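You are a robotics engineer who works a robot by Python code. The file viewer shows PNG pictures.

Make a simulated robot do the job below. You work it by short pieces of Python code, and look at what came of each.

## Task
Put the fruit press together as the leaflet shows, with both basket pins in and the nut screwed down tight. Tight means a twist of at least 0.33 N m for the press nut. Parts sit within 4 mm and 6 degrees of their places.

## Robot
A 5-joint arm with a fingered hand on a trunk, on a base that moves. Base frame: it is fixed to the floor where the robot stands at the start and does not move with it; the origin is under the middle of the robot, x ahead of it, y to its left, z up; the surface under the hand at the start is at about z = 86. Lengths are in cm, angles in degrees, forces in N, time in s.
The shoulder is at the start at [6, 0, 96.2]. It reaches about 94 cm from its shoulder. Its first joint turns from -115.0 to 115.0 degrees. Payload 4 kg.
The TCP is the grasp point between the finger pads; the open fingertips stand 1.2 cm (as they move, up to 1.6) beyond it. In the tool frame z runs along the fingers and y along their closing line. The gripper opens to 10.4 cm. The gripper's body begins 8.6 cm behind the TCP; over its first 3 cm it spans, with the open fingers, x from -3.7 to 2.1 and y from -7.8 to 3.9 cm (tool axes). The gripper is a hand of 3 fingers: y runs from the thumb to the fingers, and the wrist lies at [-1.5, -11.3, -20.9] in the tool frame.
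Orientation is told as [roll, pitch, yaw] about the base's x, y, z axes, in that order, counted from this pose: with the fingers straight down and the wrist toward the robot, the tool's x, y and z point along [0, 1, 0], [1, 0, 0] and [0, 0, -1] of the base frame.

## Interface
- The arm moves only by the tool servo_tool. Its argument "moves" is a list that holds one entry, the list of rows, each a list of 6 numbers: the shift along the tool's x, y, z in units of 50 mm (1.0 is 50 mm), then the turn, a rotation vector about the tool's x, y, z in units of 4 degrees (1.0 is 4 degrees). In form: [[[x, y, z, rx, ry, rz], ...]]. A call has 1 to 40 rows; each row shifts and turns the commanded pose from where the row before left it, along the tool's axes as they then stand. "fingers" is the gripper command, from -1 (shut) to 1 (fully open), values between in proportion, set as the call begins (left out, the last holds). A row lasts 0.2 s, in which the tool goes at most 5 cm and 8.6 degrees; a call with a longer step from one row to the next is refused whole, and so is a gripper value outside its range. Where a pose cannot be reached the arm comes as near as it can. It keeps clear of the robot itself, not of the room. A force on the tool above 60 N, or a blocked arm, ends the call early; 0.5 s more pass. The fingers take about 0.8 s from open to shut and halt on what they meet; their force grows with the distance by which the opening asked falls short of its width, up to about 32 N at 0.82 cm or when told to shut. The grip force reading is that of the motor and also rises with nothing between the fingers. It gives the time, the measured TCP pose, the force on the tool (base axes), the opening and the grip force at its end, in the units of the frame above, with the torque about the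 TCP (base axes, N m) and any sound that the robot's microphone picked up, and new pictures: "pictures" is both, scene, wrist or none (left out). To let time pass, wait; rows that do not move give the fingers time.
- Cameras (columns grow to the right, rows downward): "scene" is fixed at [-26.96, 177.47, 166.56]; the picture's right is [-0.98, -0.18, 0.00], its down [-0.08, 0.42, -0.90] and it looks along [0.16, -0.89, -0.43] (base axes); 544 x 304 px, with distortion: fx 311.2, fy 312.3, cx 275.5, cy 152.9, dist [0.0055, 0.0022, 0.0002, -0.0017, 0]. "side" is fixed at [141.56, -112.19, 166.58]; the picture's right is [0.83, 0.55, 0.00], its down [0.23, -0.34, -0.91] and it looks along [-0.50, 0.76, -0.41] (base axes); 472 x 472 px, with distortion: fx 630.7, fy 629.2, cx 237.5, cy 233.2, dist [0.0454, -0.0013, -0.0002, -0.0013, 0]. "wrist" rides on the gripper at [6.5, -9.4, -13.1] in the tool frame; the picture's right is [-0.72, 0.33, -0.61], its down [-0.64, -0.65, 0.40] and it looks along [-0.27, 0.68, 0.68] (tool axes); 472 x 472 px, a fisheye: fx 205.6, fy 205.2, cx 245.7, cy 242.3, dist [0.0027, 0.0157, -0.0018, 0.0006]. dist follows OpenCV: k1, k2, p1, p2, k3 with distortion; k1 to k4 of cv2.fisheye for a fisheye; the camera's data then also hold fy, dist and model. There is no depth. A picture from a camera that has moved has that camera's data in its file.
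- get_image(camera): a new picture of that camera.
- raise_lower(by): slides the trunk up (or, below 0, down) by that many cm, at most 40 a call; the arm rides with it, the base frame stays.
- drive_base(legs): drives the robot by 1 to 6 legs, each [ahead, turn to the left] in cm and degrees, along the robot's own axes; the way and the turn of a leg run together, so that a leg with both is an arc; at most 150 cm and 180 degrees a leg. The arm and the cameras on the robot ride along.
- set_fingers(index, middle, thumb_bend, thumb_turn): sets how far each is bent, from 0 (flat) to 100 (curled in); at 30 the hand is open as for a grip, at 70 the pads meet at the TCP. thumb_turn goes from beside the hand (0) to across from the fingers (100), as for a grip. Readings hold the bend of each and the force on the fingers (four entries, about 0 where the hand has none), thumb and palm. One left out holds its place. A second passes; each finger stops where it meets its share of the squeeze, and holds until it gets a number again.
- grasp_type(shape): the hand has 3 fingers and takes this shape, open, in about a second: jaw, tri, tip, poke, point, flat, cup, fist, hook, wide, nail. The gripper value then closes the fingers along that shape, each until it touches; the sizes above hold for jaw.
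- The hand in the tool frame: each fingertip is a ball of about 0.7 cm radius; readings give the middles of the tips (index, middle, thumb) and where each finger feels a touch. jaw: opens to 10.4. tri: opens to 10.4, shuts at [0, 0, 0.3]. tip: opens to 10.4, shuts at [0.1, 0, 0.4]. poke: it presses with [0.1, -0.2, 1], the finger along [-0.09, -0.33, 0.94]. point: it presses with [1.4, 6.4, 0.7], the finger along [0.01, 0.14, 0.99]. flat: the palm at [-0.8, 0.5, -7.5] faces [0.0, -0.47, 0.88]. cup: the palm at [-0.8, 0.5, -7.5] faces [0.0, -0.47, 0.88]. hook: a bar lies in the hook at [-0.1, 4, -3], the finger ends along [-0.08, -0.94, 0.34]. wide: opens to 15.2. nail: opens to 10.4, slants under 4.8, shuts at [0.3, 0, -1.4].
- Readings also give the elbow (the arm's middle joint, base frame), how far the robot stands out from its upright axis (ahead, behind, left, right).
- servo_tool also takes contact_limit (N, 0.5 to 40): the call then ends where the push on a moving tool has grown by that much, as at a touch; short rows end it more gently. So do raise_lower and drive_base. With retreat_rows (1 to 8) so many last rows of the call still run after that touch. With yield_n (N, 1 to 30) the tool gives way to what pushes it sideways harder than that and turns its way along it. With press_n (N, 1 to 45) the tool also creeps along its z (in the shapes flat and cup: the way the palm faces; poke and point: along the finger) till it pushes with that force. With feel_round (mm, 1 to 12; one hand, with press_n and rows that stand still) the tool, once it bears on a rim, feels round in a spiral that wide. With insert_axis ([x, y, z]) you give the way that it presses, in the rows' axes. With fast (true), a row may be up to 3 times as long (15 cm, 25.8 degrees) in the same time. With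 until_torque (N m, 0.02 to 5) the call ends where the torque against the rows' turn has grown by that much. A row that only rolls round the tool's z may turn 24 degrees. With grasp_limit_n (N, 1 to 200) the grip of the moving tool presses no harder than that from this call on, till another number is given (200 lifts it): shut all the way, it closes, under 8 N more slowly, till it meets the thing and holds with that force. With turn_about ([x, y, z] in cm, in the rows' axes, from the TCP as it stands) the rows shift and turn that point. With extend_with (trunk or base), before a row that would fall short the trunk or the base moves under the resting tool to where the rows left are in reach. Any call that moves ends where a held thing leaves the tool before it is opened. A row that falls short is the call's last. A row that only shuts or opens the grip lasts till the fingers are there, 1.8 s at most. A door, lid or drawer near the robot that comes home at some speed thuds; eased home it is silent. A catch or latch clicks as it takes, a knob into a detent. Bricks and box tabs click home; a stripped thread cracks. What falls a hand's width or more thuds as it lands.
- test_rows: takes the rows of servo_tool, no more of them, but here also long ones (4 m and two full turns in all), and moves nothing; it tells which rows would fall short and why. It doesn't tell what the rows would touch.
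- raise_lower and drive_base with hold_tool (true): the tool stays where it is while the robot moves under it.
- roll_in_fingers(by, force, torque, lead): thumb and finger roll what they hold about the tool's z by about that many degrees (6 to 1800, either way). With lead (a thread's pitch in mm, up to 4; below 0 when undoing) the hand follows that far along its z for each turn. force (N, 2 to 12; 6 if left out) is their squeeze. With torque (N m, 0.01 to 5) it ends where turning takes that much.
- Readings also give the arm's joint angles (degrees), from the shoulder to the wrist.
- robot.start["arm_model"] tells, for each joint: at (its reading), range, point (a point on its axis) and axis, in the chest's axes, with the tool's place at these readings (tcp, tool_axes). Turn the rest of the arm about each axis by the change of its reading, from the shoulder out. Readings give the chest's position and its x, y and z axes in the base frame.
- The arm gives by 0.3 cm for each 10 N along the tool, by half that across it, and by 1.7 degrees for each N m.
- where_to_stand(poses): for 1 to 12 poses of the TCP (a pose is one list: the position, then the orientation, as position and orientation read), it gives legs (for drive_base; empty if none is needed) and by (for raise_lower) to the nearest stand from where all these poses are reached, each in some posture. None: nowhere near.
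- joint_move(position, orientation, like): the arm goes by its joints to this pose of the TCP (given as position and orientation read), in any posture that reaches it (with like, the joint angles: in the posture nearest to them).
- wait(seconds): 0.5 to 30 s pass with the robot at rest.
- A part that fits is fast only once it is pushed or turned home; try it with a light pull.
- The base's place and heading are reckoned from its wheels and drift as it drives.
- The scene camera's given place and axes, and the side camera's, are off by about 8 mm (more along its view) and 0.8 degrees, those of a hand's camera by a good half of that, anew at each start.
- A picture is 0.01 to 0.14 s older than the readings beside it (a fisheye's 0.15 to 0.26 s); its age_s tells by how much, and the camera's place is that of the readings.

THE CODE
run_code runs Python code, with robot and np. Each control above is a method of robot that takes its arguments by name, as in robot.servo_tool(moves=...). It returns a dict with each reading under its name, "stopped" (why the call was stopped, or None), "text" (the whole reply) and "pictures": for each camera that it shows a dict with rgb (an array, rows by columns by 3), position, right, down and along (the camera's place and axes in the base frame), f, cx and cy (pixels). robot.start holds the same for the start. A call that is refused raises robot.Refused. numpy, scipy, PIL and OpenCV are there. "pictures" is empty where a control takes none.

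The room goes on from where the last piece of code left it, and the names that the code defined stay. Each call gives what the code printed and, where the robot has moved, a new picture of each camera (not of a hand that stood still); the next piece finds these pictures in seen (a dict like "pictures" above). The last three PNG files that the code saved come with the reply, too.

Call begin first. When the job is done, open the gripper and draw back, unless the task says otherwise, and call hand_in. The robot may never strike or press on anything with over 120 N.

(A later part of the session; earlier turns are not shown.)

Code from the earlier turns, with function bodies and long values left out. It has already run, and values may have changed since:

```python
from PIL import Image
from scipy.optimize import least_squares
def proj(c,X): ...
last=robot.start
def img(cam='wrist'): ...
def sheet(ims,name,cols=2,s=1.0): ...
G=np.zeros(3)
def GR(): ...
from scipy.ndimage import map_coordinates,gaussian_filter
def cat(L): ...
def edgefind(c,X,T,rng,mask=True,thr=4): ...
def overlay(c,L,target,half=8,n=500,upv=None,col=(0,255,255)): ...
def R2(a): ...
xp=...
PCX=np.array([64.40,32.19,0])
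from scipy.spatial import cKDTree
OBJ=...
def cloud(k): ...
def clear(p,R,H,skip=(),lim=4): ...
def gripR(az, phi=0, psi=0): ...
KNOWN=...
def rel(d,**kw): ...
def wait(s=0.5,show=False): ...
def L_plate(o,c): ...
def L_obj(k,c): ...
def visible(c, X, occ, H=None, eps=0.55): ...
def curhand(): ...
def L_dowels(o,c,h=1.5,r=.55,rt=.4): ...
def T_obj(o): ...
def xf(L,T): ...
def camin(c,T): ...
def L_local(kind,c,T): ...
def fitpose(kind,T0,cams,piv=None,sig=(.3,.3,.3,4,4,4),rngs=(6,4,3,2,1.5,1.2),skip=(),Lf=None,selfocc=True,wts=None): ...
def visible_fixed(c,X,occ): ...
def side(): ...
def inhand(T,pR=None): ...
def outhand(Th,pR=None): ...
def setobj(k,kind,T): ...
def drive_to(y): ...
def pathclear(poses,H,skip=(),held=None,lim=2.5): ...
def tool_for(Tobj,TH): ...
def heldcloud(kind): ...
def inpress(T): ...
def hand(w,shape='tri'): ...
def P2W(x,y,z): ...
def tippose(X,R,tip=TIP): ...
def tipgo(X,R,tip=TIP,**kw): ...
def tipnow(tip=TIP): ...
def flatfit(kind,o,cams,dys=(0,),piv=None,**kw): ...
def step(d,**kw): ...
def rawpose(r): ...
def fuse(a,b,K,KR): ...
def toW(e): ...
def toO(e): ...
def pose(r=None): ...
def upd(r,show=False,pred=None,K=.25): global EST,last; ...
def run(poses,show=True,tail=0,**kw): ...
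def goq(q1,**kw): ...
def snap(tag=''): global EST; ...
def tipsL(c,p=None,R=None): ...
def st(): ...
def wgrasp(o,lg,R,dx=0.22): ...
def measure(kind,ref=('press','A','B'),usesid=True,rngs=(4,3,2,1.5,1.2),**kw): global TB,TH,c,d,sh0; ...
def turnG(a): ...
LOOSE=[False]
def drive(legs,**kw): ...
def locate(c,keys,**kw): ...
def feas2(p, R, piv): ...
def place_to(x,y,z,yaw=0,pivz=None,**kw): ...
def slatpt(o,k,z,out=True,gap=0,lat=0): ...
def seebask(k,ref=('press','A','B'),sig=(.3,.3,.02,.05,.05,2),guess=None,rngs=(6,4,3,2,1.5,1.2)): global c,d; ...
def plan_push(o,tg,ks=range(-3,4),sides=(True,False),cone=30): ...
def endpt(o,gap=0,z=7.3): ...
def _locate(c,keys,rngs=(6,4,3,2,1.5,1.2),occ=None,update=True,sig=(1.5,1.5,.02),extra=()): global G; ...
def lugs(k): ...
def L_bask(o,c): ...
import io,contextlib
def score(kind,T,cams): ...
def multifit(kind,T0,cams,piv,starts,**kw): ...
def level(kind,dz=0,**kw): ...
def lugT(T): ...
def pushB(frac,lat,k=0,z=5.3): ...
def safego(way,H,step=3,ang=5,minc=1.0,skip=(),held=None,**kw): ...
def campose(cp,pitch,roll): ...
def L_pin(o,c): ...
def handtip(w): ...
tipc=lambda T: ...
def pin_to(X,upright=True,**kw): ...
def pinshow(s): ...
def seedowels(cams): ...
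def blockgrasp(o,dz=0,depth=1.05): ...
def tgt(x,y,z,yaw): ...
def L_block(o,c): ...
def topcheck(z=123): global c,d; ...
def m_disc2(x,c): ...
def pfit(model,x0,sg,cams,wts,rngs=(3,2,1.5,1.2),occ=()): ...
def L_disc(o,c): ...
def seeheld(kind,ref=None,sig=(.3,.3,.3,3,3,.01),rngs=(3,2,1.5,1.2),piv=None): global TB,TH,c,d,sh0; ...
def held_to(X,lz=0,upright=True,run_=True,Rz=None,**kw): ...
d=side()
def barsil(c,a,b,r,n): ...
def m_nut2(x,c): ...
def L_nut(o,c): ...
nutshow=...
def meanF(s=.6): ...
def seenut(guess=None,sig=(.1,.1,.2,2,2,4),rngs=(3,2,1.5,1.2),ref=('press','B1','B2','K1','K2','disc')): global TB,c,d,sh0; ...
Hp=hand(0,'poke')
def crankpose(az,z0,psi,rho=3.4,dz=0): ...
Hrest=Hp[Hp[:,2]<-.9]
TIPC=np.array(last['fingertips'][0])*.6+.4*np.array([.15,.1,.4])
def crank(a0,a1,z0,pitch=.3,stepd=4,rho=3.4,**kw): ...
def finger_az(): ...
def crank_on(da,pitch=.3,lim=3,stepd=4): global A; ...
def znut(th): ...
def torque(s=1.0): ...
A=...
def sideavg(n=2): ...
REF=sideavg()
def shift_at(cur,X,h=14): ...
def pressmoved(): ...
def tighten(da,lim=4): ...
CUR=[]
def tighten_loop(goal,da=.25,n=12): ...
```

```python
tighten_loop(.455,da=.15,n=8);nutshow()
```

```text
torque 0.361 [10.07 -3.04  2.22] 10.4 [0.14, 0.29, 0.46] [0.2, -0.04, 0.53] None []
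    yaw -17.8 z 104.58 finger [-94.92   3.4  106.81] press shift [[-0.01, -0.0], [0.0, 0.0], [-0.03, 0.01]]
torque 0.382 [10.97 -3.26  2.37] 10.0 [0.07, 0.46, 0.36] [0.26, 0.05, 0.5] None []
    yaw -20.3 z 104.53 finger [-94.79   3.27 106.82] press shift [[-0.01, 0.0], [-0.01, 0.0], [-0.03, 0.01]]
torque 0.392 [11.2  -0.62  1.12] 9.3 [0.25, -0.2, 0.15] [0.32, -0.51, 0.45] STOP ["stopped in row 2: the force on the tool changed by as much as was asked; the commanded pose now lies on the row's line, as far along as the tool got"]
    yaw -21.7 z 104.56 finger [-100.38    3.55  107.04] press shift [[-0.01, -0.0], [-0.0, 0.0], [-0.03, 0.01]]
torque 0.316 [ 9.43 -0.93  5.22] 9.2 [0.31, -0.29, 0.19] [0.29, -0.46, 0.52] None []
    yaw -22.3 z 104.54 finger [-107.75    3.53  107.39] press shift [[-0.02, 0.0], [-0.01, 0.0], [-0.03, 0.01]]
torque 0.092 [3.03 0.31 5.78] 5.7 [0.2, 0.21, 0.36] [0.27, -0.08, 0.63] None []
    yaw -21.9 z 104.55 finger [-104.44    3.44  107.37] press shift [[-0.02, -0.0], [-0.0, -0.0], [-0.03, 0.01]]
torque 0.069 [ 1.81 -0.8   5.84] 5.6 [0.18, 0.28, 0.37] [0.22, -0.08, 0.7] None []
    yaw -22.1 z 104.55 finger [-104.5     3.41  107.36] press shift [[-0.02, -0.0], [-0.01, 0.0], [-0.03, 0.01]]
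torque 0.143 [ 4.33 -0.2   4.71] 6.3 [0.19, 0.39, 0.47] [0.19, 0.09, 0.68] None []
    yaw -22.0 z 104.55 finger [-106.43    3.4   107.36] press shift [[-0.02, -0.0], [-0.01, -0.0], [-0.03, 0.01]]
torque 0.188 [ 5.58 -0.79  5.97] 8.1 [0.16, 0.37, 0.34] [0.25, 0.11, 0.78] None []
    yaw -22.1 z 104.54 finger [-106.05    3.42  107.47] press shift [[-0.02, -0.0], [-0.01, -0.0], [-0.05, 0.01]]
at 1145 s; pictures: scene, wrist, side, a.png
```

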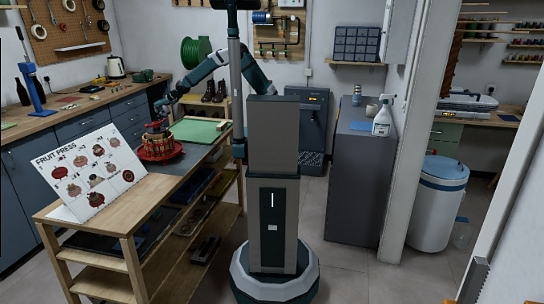

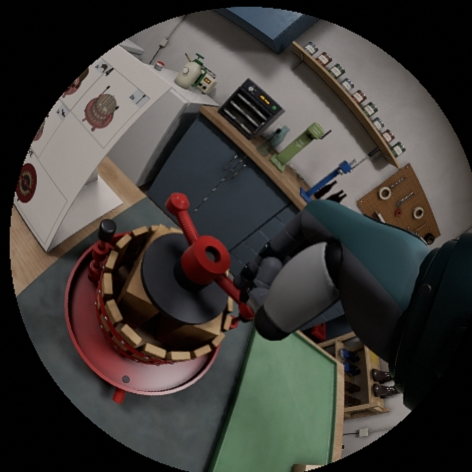

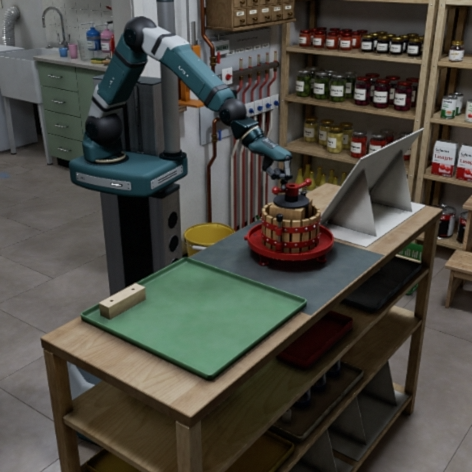

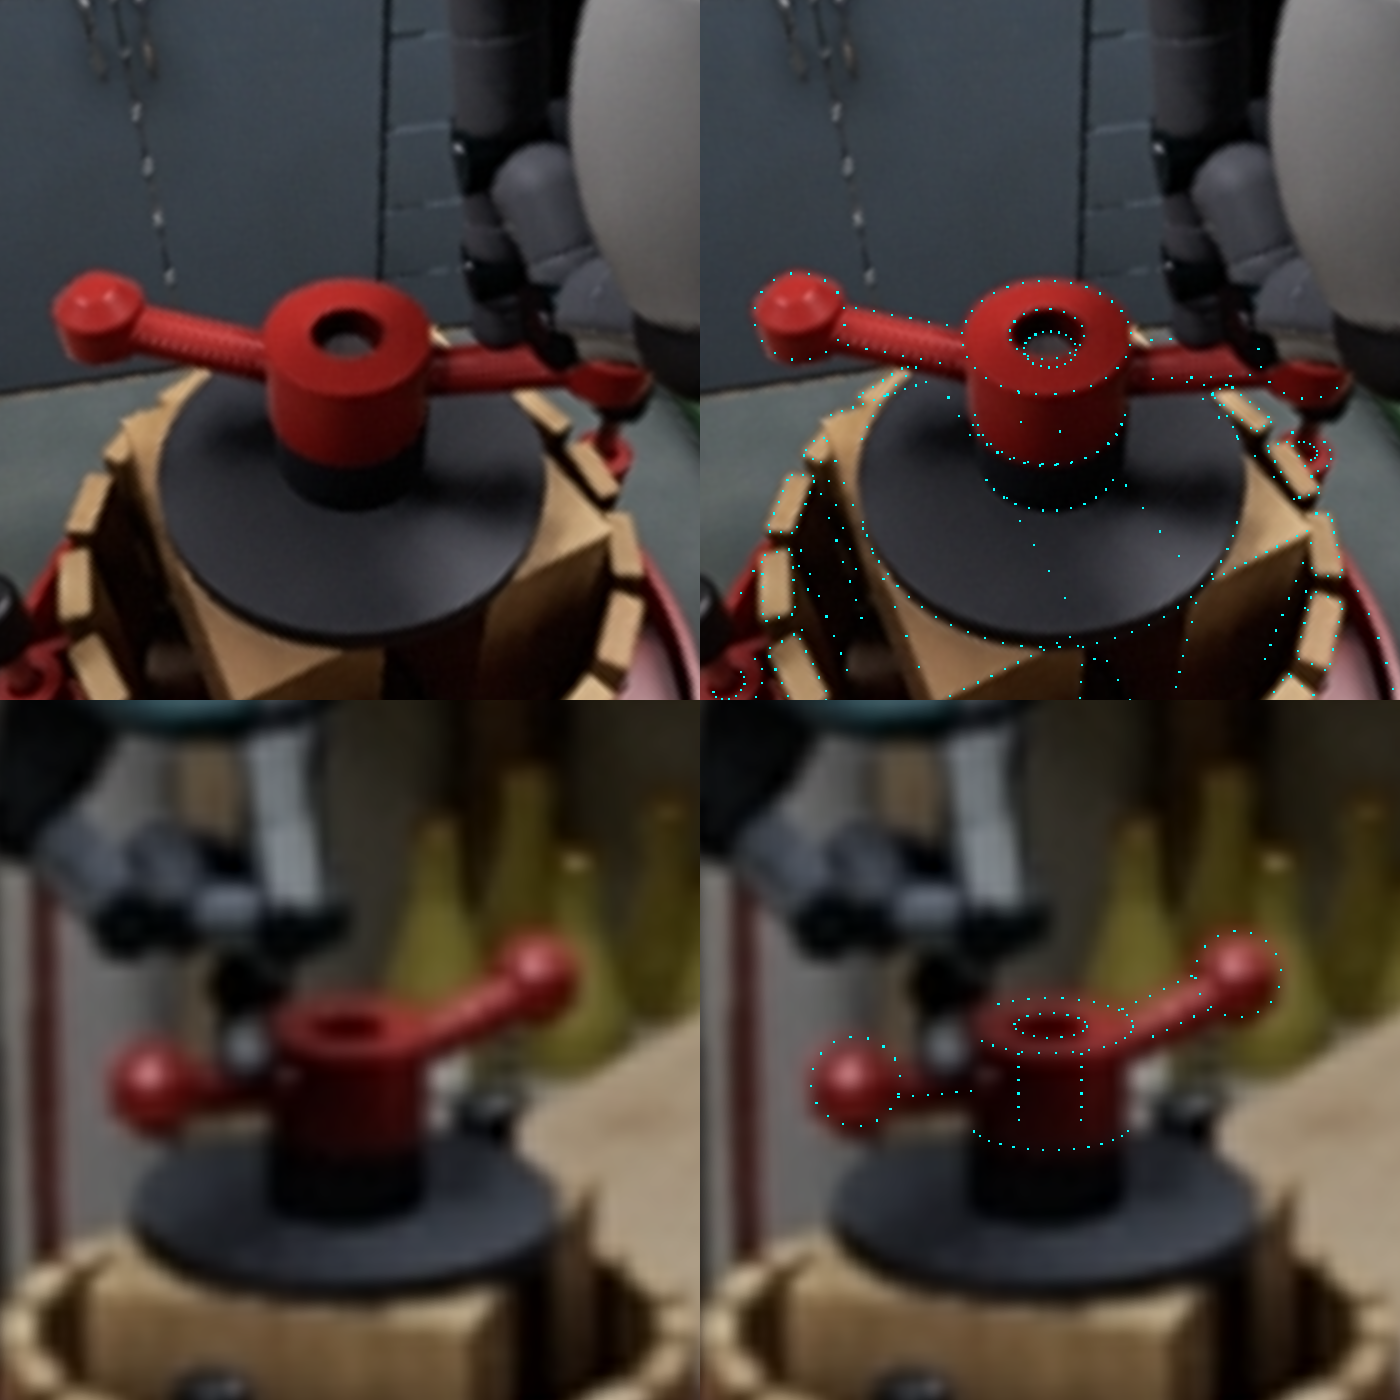

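```python
hd=np.radians(OBJ['nut'][3]-90);tdir=np.array([np.sin(hd),-np.cos(hd),0]);rdir=np.array([np.cos(hd),np.sin(hd),0])
step(-tdir*.5+[0,0,.3]);rel(-tdir*1.2,step=.4);wait(1);print(last['fingertips'])
def barpt(l,back,dz):
    X=PCX+rdir*l-tdir*back;X[2]=OBJ['nut'][4]+1.56+.93*l/5.68+dz;return X
for psi in(-10,0,8):
  for l in(3.9,4.2):
    p,R=tippose(barpt(l,1.14,-.3),gripR(3,0,psi),TIPC);X=p+Hrest[:,:3]@R.T;dd=cKDTree(cloud('nut')).query(X)[0]-Hrest[:,3];j=dd.argmin();print(psi,l,round(dd[j],2),Hrest[j].round(1))
seenut()
```

```text
p [ 64.26  28.25 107.77] o [ -0.2 -10.1  -1.2] F [0.2, -0.2, -0.1] M [0.0, -0.01, 0.0] w 0.01 g 0.1 ff [0.1, 0.0, 0.0, 0.0, 0.1, 0.1]  
[[0.27, -0.09, 0.3], [-0.95, -0.36, -4.67], [0.59, -0.37, -4.11]]
-10 3.9 0.81 [ 0.5 -1.6 -2.7  0.8]
-10 4.2 0.7 [ 0.5 -1.6 -2.7  0.8]
0 3.9 1.02 [ 0.5 -1.6 -2.7  0.8]
0 4.2 0.91 [ 0.5 -1.6 -2.7  0.8]
8 3.9 1.17 [ 0.4  0.9 -1.2  0.8]
8 4.2 1.11 [ 0.5 -1.6 -2.7  0.8]
locate n 482 med 0.28 shift [-0.  0.] yaw [0.03 0.16] dz -0.11 tilt [-0.13  0.04]
pose nut [ 64.35  32.26 104.56] rpy [ -0.32  -0.54 -22.12] d [-0.05  0.07  0.02] [(102, 0.33), (87, 0.39)]
   nut [ -0.03   0.08 104.56] [ -0.32  -0.54 -31.79] yaw -22.1
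at 1151 s; pictures: scene, wrist, side
```

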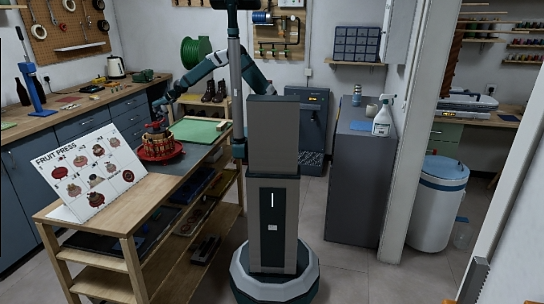

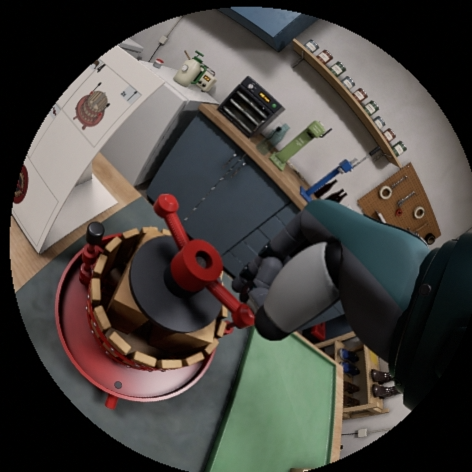

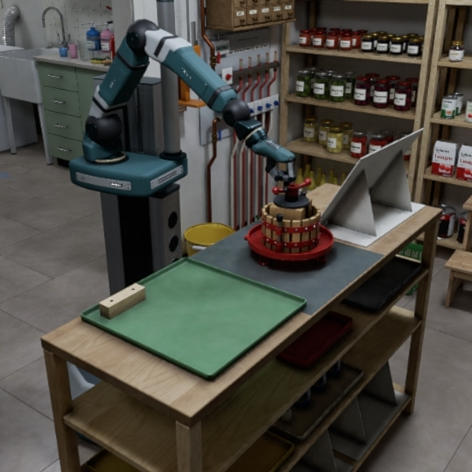

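```python
Rq=gripR(0,0,-2)
tipgo(barpt(4.1,2.0,-.35),Rq,TIPC,step=.5,ang=2,contact_limit=3)
tipgo(barpt(4.1,1.0,-.35),Rq,TIPC,step=.12,contact_limit=5)
print(torque())
def tighten_loop(goal,da=.15,n=12):
    for i in range(n):
        t=tighten(da,lim=6)
        with contextlib.redirect_stdout(io.StringIO()): seenut(rngs=(4,3,2,1.5,1.2))
        pm=pressmoved();CUR.append((OBJ['nut'][3],t));print('    yaw',round(OBJ['nut'][3],1),'z',round(OBJ['nut'][4],2),'finger',np.round(finger_az(),2),'press shift',np.round(pm,2).tolist())
        if t>goal or np.abs(pm).max()>.08 or abs(last['mean force'][2])>5: break
tighten_loop(.46,n=10);nutshow()
```

```text
p [ 64.7   27.44 106.81] o [ 0.2 -2.  -2.6] F [0.0, -0.8, 0.6] M [0.01, -0.04, 0.01] w 0.01 g 0.0 ff [0.1, 0.0, 0.1, 0.1, 0.1, 0.0]  
p [ 63.77  27.81 106.79] o [-0.  -2.  -1.8] F [1.3, -0.5, 0.1] M [0.02, 0.0, 0.02] w 0.01 g 0.1 ff [1.4, 0.2, 0.1, 0.0, 0.0, 0.0]  ['touch: [[0.38, -0.47, 0.22], -, -]']
Traceback (most recent call last):
  File "code168", line 4, in <module>
    print(torque())
          ~~~~~~^^
  File "code163", line 2, in torque
    F=meanF(s);p,R=pose();t=last['touch'][0]
                            ~~~~^^^^^^^^^
KeyError: 'touch'
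at 1156 s; pictures: scene, wrist, side
```

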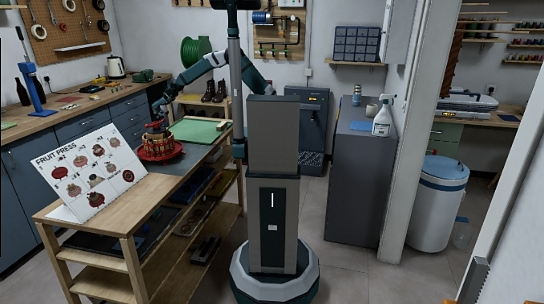

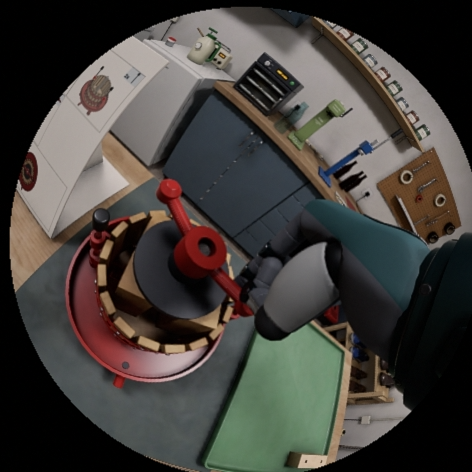

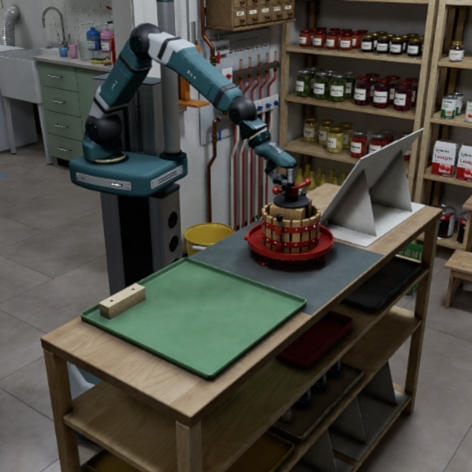

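```python
def torque(s=1.0):
    F=meanF(s);p,R=pose()
    try: X=p+R@np.array(last['touch'][0],float)
    except Exception: X=p+R@np.array(last['fingertips'][0])
    r=(X-PCX)/100;return r[0]*F[1]-r[1]*F[0],F
def tighten(da,lim=4):
    hd=np.radians(OBJ['nut'][3]-90);tdir=np.array([np.sin(hd),-np.cos(hd),0])
    r=step(tdir*da,contact_limit=lim);t,F=torque()
    print('torque',round(t,3),F,last['finger forces'],last['fingertips'][0],last.get('touch'),r['stopped'] and 'STOP',[l for l in r['text'].split('\n') if l.split(':')[0] not in KNOWN and not l.startswith(('touch','mean','stopped'))])
    return t
def tighten_loop(goal,da=.15,n=12):
    for i in range(n):
        t=tighten(da,lim=6);Fz=last['mean force'][2]
        with contextlib.redirect_stdout(io.StringIO()): seenut(rngs=(4,3,2,1.5,1.2))
        pm=pressmoved();CUR.append((OBJ['nut'][3],t));print('    yaw',round(OBJ['nut'][3],1),'z',round(OBJ['nut'][4],2),'finger',np.round(finger_az(),2),'press shift',np.round(pm,2).tolist())
        if t>goal or np.abs(pm).max()>.08 or abs(Fz)>5: break
tighten_loop(.46,n=12);nutshow()
```

```text
torque 0.052 [ 1.12 -0.74 -0.29] [2.2, 0.2, 0.0, 0.1, 0.0, 0.0] [0.18, 0.14, 0.35] [[0.4, -0.47, 0.2], None, None] None []
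    yaw -20.1 z 104.54 finger [-97.     4.28 106.34] press shift [[-0.02, 0.01], [-0.01, -0.01], [-0.06, 0.01]]
torque 0.197 [ 4.3  -2.73 -0.9 ] [5.0, 0.1, 0.1, 0.0, 0.1, 0.0] [0.18, 0.14, 0.35] [[0.41, -0.26, 0.22], None, None] None []
    yaw -20.3 z 104.51 finger [-97.66   4.23 106.35] press shift [[-0.02, 0.01], [-0.01, -0.01], [-0.06, 0.02]]
torque 0.269 [ 6.24 -2.18 -1.04] [7.6, 0.0, 0.0, 0.0, 0.0, 0.1] [0.18, 0.14, 0.35] [[0.41, -0.4, 0.26], None, None] None []
    yaw -21.0 z 104.52 finger [-98.01   4.26 106.34] press shift [[-0.03, 0.01], [-0.01, -0.01], [-0.05, 0.01]]
torque 0.48 [10.57 -5.87 -1.72] [10.3, 0.0, 0.0, 0.0, 0.1, 0.0] [0.17, 0.05, 0.2] [[0.41, -0.28, 0.23], None, None] None []
    yaw -23.7 z 104.5 finger [-97.55   4.54 106.42] press shift [[-0.65, 0.02], [-0.18, -0.01], [-0.36, 0.03]]
at 1174 s; pictures: scene, wrist, side, a.png
```

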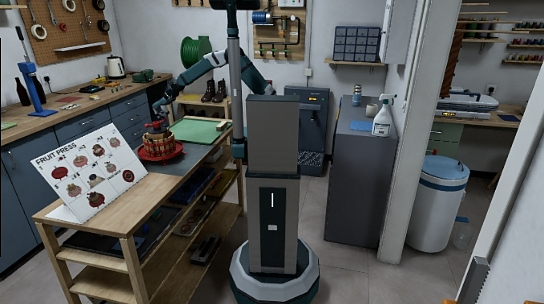

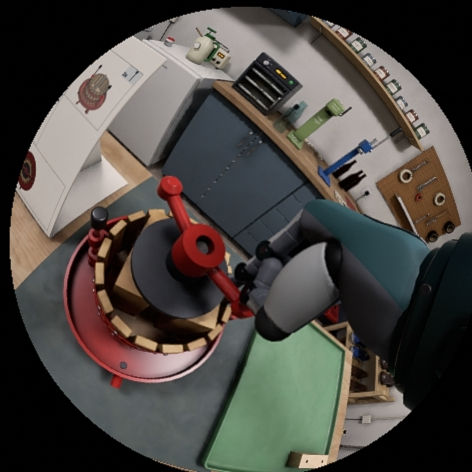

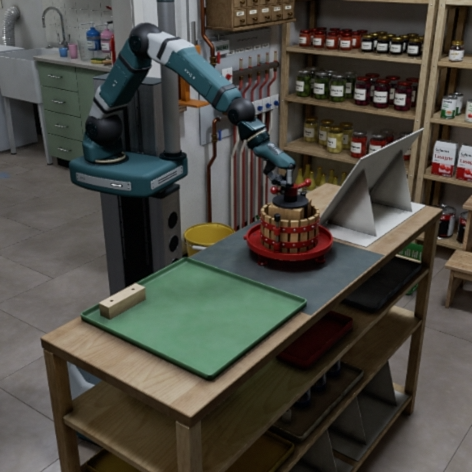

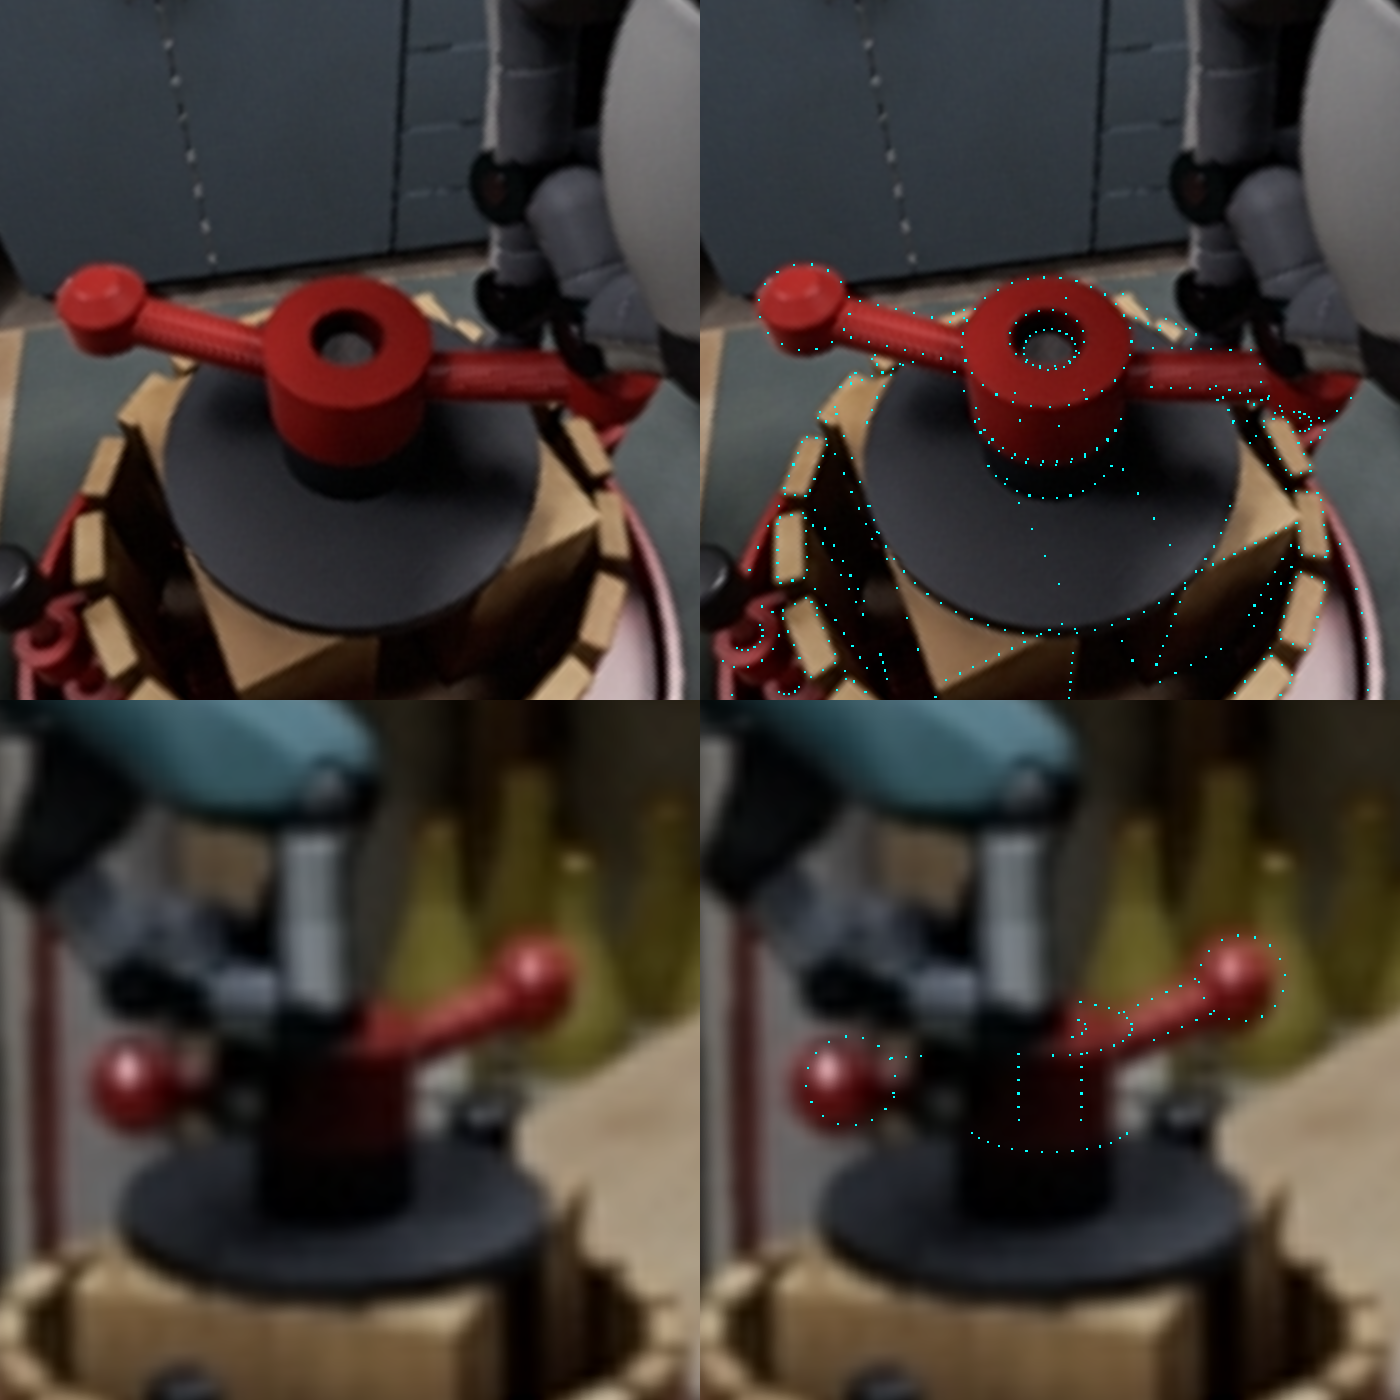

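```python
hd=np.radians(OBJ['nut'][3]-90);tdir=np.array([np.sin(hd),-np.cos(hd),0]);rdir=np.array([np.cos(hd),np.sin(hd),0])
for i in range(4): step(-tdir*.15)
rel(-tdir*1.0,step=.3);rel([0,0,4],step=1);wait(1,show=True)
print('press shift',np.round(pressmoved(),2).tolist())
d=side()
print(xp)
a=Image.fromarray(REF.astype(np.uint8));
sheet([overlay(dict(d,rgb=REF.astype(np.uint8)),None,P2W(0,0,96),15,700),overlay(d,None,P2W(0,0,96),15,700)],'a.png')
```

```text
p [ 64.75  27.33 106.8 ] o [ 0.1 -2.  -2.4] F [-0.1, -0.6, -1.2] M [0.02, 0.0, -0.03] w 0.01 g 0.0 ff [0.1, 0.1, 0.1, 0.1, 0.1, 0.0]  
p [ 64.74  27.35 110.8 ] o [ 0.1 -2.  -2.4] F [0.7, -0.1, -0.1] M [0.0, 0.0, -0.03] w 0.01 g 0.1 ff [0.1, 0.0, 0.0, 0.0, 0.0, 0.0]  
p [ 64.75  27.37 110.78] o [ 0.2 -2.  -2.3] F [0.1, 0.3, 0.0] M [0.0, 0.01, 0.0] w 0.01 g 0.0 ff [0.1, 0.0, 0.0, 0.0, 0.0, 0.0]  ['mean force: [-0.15, 0.01, -0.02]']
press shift [[-0.64, 0.03], [-0.18, -0.02], [-0.36, 0.04]]
[ 64.4   32.19   9.67  91.89  11.78  91.77   9.41   0.39   0.38 106.53   0.6    0.77  91.47   6.61   0.77]
at 1182 s; pictures: scene, wrist, side, a.png
```

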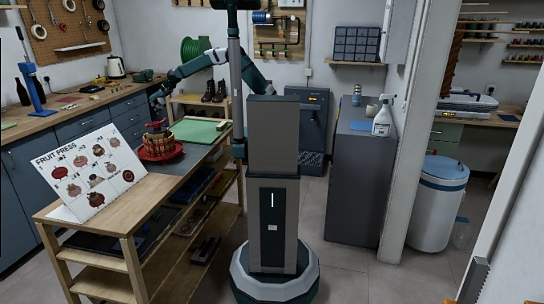

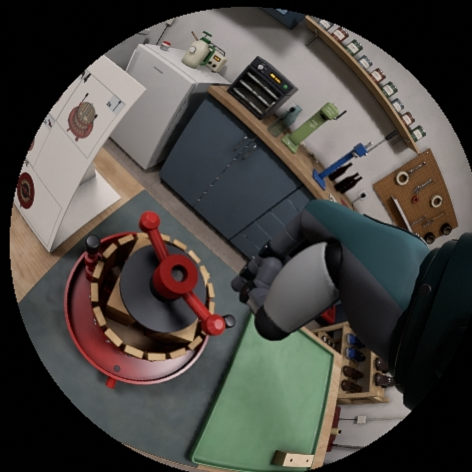

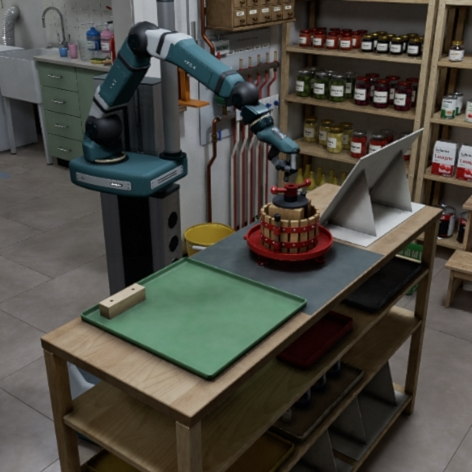

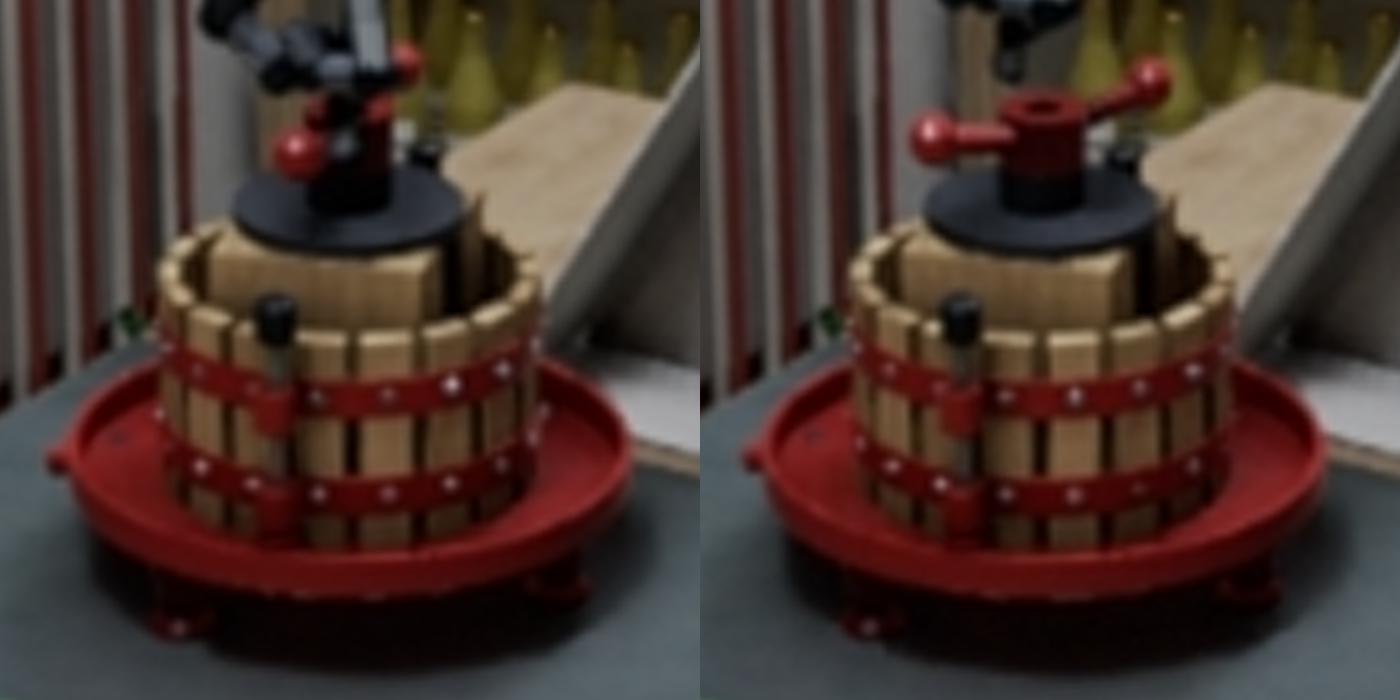

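```python
G0=G.copy()
wait();c=snap()
for i in range(2):
    LOOSE[0]=True;locate(c,['press','B1','B2','K1','K2'],rngs=(4,3,2,1.5,1.2));c=snap()
locate(c,['press','B1','B2','K1','K2'],rngs=(2,1.5,1.2));sh0=c['shown'];print(np.degrees(G[2]-G0[2]))
_side0=globals().get('_side0',side)
SD=np.zeros(3)
def sidemove(c,x):
    Q=R2(x[2]);e=dict(c);e['position']=PCX+Q@(np.array(c['position'])-PCX)+[x[0],x[1],0]
    for k in('right','down','along'): e[k]=Q@np.array(c[k])
    return e
def side(): return sidemove(_side0(),SD)
def fitside():
    global SD
    d0=_side0();x=SD.copy();occ=[cloud(k) for k in list(OBJ)+['press']]
    for rng in(3,2,1.5,1.2,1.2):
        e=sidemove(d0,x);X,Tn=cat(sum([L_obj(k,e) for k in('press','B1','B2','K1','K2','disc')],[]));v=visible_fixed(e,X,occ);o=edgefind(e,X[v],Tn[v],rng,False)
        res=lambda x:((proj(sidemove(d0,x),X[v])-o[0])*o[1]).sum(1)[o[2]];k=rng/4
        x=least_squares(lambda x:np.sign(res(x))*k*np.sqrt(np.log1p((res(x)/k)**2)),x).x
    SD=x;print('side shift',SD,np.median(abs(res(x))));e=sidemove(d0,x);e['shown']=[(X[v],Tn[v])];return e
SD=np.array([.35,0,2.]);d=fitside();im=overlay(d,d['shown'],P2W(0,0,96),15,700)
seenut(rngs=(4,3,2,1.5,1.2))
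sheet([overlay(c,sh0+c['shown'],P2W(0,0,98),13,700),im],'a.png')
```

```text
locate n 388 med 0.29 shift [0.26 0.27] yaw [1.58 0.05] dz -0.03 tilt [-0.13 -0.08]
locate n 394 med 0.27 shift [-0.02  0.  ] yaw [0.03 0.  ] dz -0.02 tilt [-0.13 -0.07]
locate n 392 med 0.28 shift [-0.01 -0.01] yaw [-0. -0.] dz -0.03 tilt [-0.11 -0.07]
1.6175850781043735
side shift [0.15 0.36 1.53] 0.2979656549052246
locate n 459 med 0.31 shift [ 0.01 -0.02] yaw [-0. -0.] dz -0.02 tilt [-0.09 -0.02]
pose nut [ 64.32  32.26 104.54] rpy [ -0.63   0.02 -23.46] d [-0.08  0.07  0.05] [(110, 0.19), (113, 0.27)]
   nut [ -0.06   0.08 104.54] [ -0.63   0.02 -33.13] yaw -23.5
at 1183 s; pictures: scene, wrist, side, a.png
```

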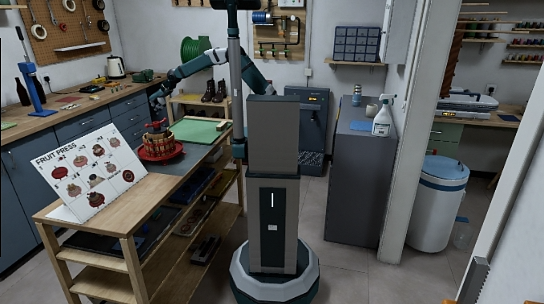

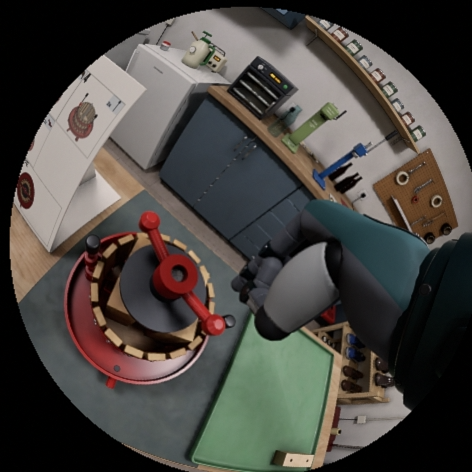

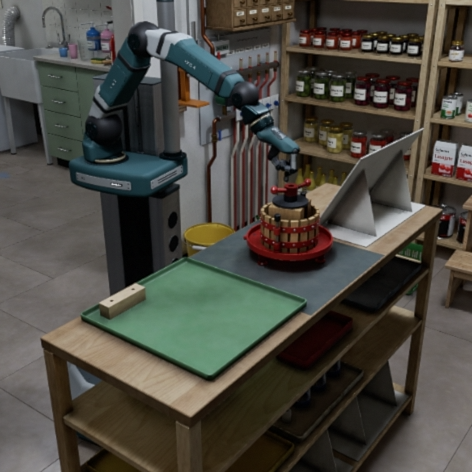

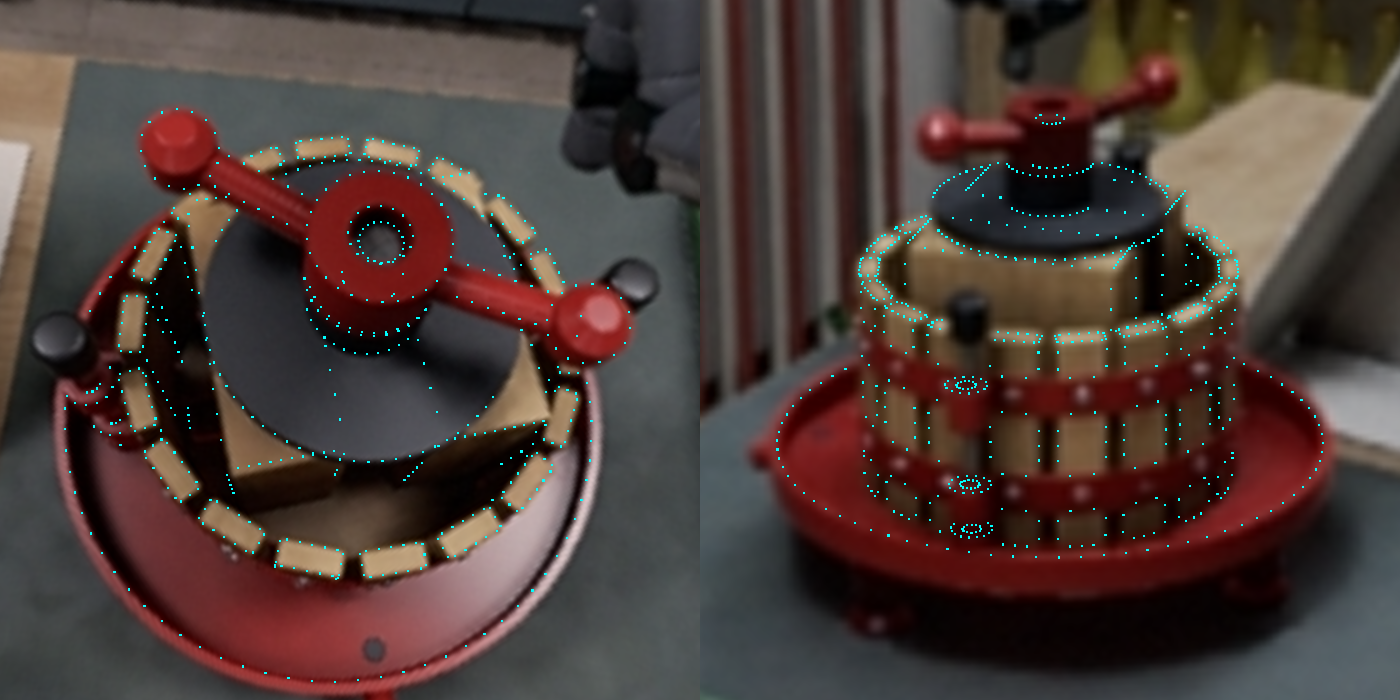

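```python
hd=np.radians(OBJ['nut'][3]-90);tdir=np.array([np.sin(hd),-np.cos(hd),0]);rdir=np.array([np.cos(hd),np.sin(hd),0])
TIPC=np.array([.18,.08,.35]);Rq=gripR(0,0,-10)
p,R=tippose(barpt(5.68,1.72,-.15),Rq,TIPC);X=p+Hrest[:,:3]@R.T;dd=cKDTree(cloud('nut')).query(X)[0]-Hrest[:,3];print(dd.min(),clear(p,R,Hp,skip=['nut']))
tipgo(barpt(5.68,2.8,3.5),Rq,TIPC,step=1,ang=2,show=False)
tipgo(barpt(5.68,2.8,-.15),Rq,TIPC,step=.6,ang=2,contact_limit=3)
tipgo(barpt(5.68,1.65,-.15),Rq,TIPC,step=.12,contact_limit=4)
REF=sideavg();d=side()
def torque(s=1.0):
    F=GR()@meanF(s);p,R=pose()
    try: X=p+R@np.array(last['touch'][0],float)
    except Exception: X=p+R@np.array(last['fingertips'][0])
    r=(X-PCX)/100;return r[0]*F[1]-r[1]*F[0],F
print(torque())
tighten_loop(.49,da=.12,n=14);nutshow()
```

```text
0.760941125475521 {'disc': (3.75, (0.2, 0.1, 0.4))}
p [ 64.53  25.69 107.21] o [  0.1 -10.   -2.4] F [-0.1, 0.0, 0.3] M [0.01, 0.01, -0.04] w 0.01 g 0.1 ff [0.1, 0.0, 0.0, 0.1, 0.0, 0.0]  
p [ 63.51  26.12 107.21] o [  0. -10.  -2.] F [0.1, -0.9, 0.4] M [-0.01, -0.01, 0.02] w 0.01 g 0.1 ff [0.1, 0.0, 0.1, 0.0, 0.1, 0.0]  
(np.float64(0.003646833920769396), array([ 0.07,  0.04, -0.01]))
torque -0.006 [-0.06  0.24 -0.03] [0.1, 0.0, 0.1, 0.0, 0.0, 0.0] [0.21, -0.03, 0.28] None None []
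    yaw -22.8 z 104.54 finger [-98.51   6.04 106.92] press shift [[-0.0, -0.0], [0.0, 0.0], [-0.0, -0.0]]
torque 0.008 [ 0.12 -0.19  0.  ] [0.2, 0.0, 0.0, 0.0, 0.0, 0.0] [0.18, 0.12, 0.24] None None []
    yaw -22.7 z 104.52 finger [-98.59   6.03 107.02] press shift [[-0.03, 0.01], [0.0, 0.0], [-0.0, 0.0]]
torque 0.131 [ 2.07 -0.95  0.09] [0.6, 0.0, 0.0, 0.0, 0.1, 0.1] [0.18, 0.17, 0.39] [[0.51, -0.49, 0.29], None, None] None []
    yaw -22.6 z 104.52 finger [-98.98   5.98 106.98] press shift [[-0.03, 0.01], [0.0, 0.0], [0.0, -0.0]]
torque 0.15 [ 2.36 -1.3   0.2 ] [4.1, 0.0, 0.0, 0.0, 0.0, 0.1] [0.2, -0.06, 0.32] [[0.48, -0.39, 0.19], None, None] None []
    yaw -23.4 z 104.54 finger [-101.47    5.75  106.98] press shift [[-0.04, 0.01], [-0.0, 0.0], [-0.0, -0.0]]
torque 0.403 [ 6.37 -3.03 -1.16] [6.8, 0.0, 0.0, 0.0, 0.0, 0.0] [0.32, -0.24, 0.12] [[0.5, -0.73, 0.04], None, None] None []
    yaw -25.9 z 104.52 finger [-103.24    5.89  106.93] press shift [[-0.04, 0.01], [0.0, 0.0], [-0.0, -0.0]]
torque 0.402 [ 6.34 -2.87 -2.29] [6.7, 0.0, 0.0, 0.0, 0.0, 0.0] [0.32, -0.24, 0.12] [[0.48, -0.66, 0.11], None, None] None []
    yaw -27.0 z 104.51 finger [-104.3     5.89  106.96] press shift [[-0.04, 0.01], [-0.0, 0.0], [-0.01, 0.0]]
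torque 0.432 [ 6.67 -3.36 -1.41] [7.1, 0.1, 0.0, 0.0, 0.0, 0.1] [0.32, -0.24, 0.12] [[0.47, -0.68, 0.14], None, None] None []
    yaw -27.6 z 104.52 finger [-105.13    5.91  106.97] press shift [[-0.04, 0.01], [-0.0, 0.0], [-0.01, 0.0]]
torque 0.426 [ 6.73 -2.94 -1.53] [7.0, 0.1, 0.0, 0.0, 0.1, 0.1] [0.32, -0.24, 0.12] [[0.48, -0.62, 0.07], None, None] None []
    yaw -28.8 z 104.51 finger [-106.15    5.92  106.96] press shift [[-0.04, 0.01], [-0.01, 0.0], [-0.0, -0.01]]
torque 0.459 [ 6.78 -4.46 -1.17] [8.0, 0.0, 0.0, 0.1, 0.0, 0.0] [0.31, -0.21, 0.19] [[0.54, -0.59, 0.06], None, None] None []
    yaw -30.1 z 104.51 finger [-108.5     5.88  106.87] press shift [[-0.04, 0.01], [-0.0, -0.0], [-0.01, 0.0]]
torque 0.423 [ 6.03 -4.4  -0.88] [7.3, 0.0, 0.1, 0.1, 0.0, 0.0] [0.21, -0.31, 0.16] [[0.57, -0.67, 0.11], None, None] None []
    yaw -30.5 z 104.52 finger [-108.2     6.01  106.93] press shift [[-0.04, 0.0], [-0.01, 0.0], [-0.01, -0.0]]
torque 0.501 [ 7.01 -5.7  -0.39] [8.4, 0.0, 0.0, 0.1, 0.0, 0.0] [0.36, -0.17, 0.27] [[0.48, -0.52, 0.05], None, None] None []
    yaw -31.5 z 104.51 finger [-108.55    5.81  106.84] press shift [[-0.04, 0.0], [-0.0, -0.0], [-0.01, -0.0]]
at 1239 s; pictures: scene, wrist, side, a.png
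```

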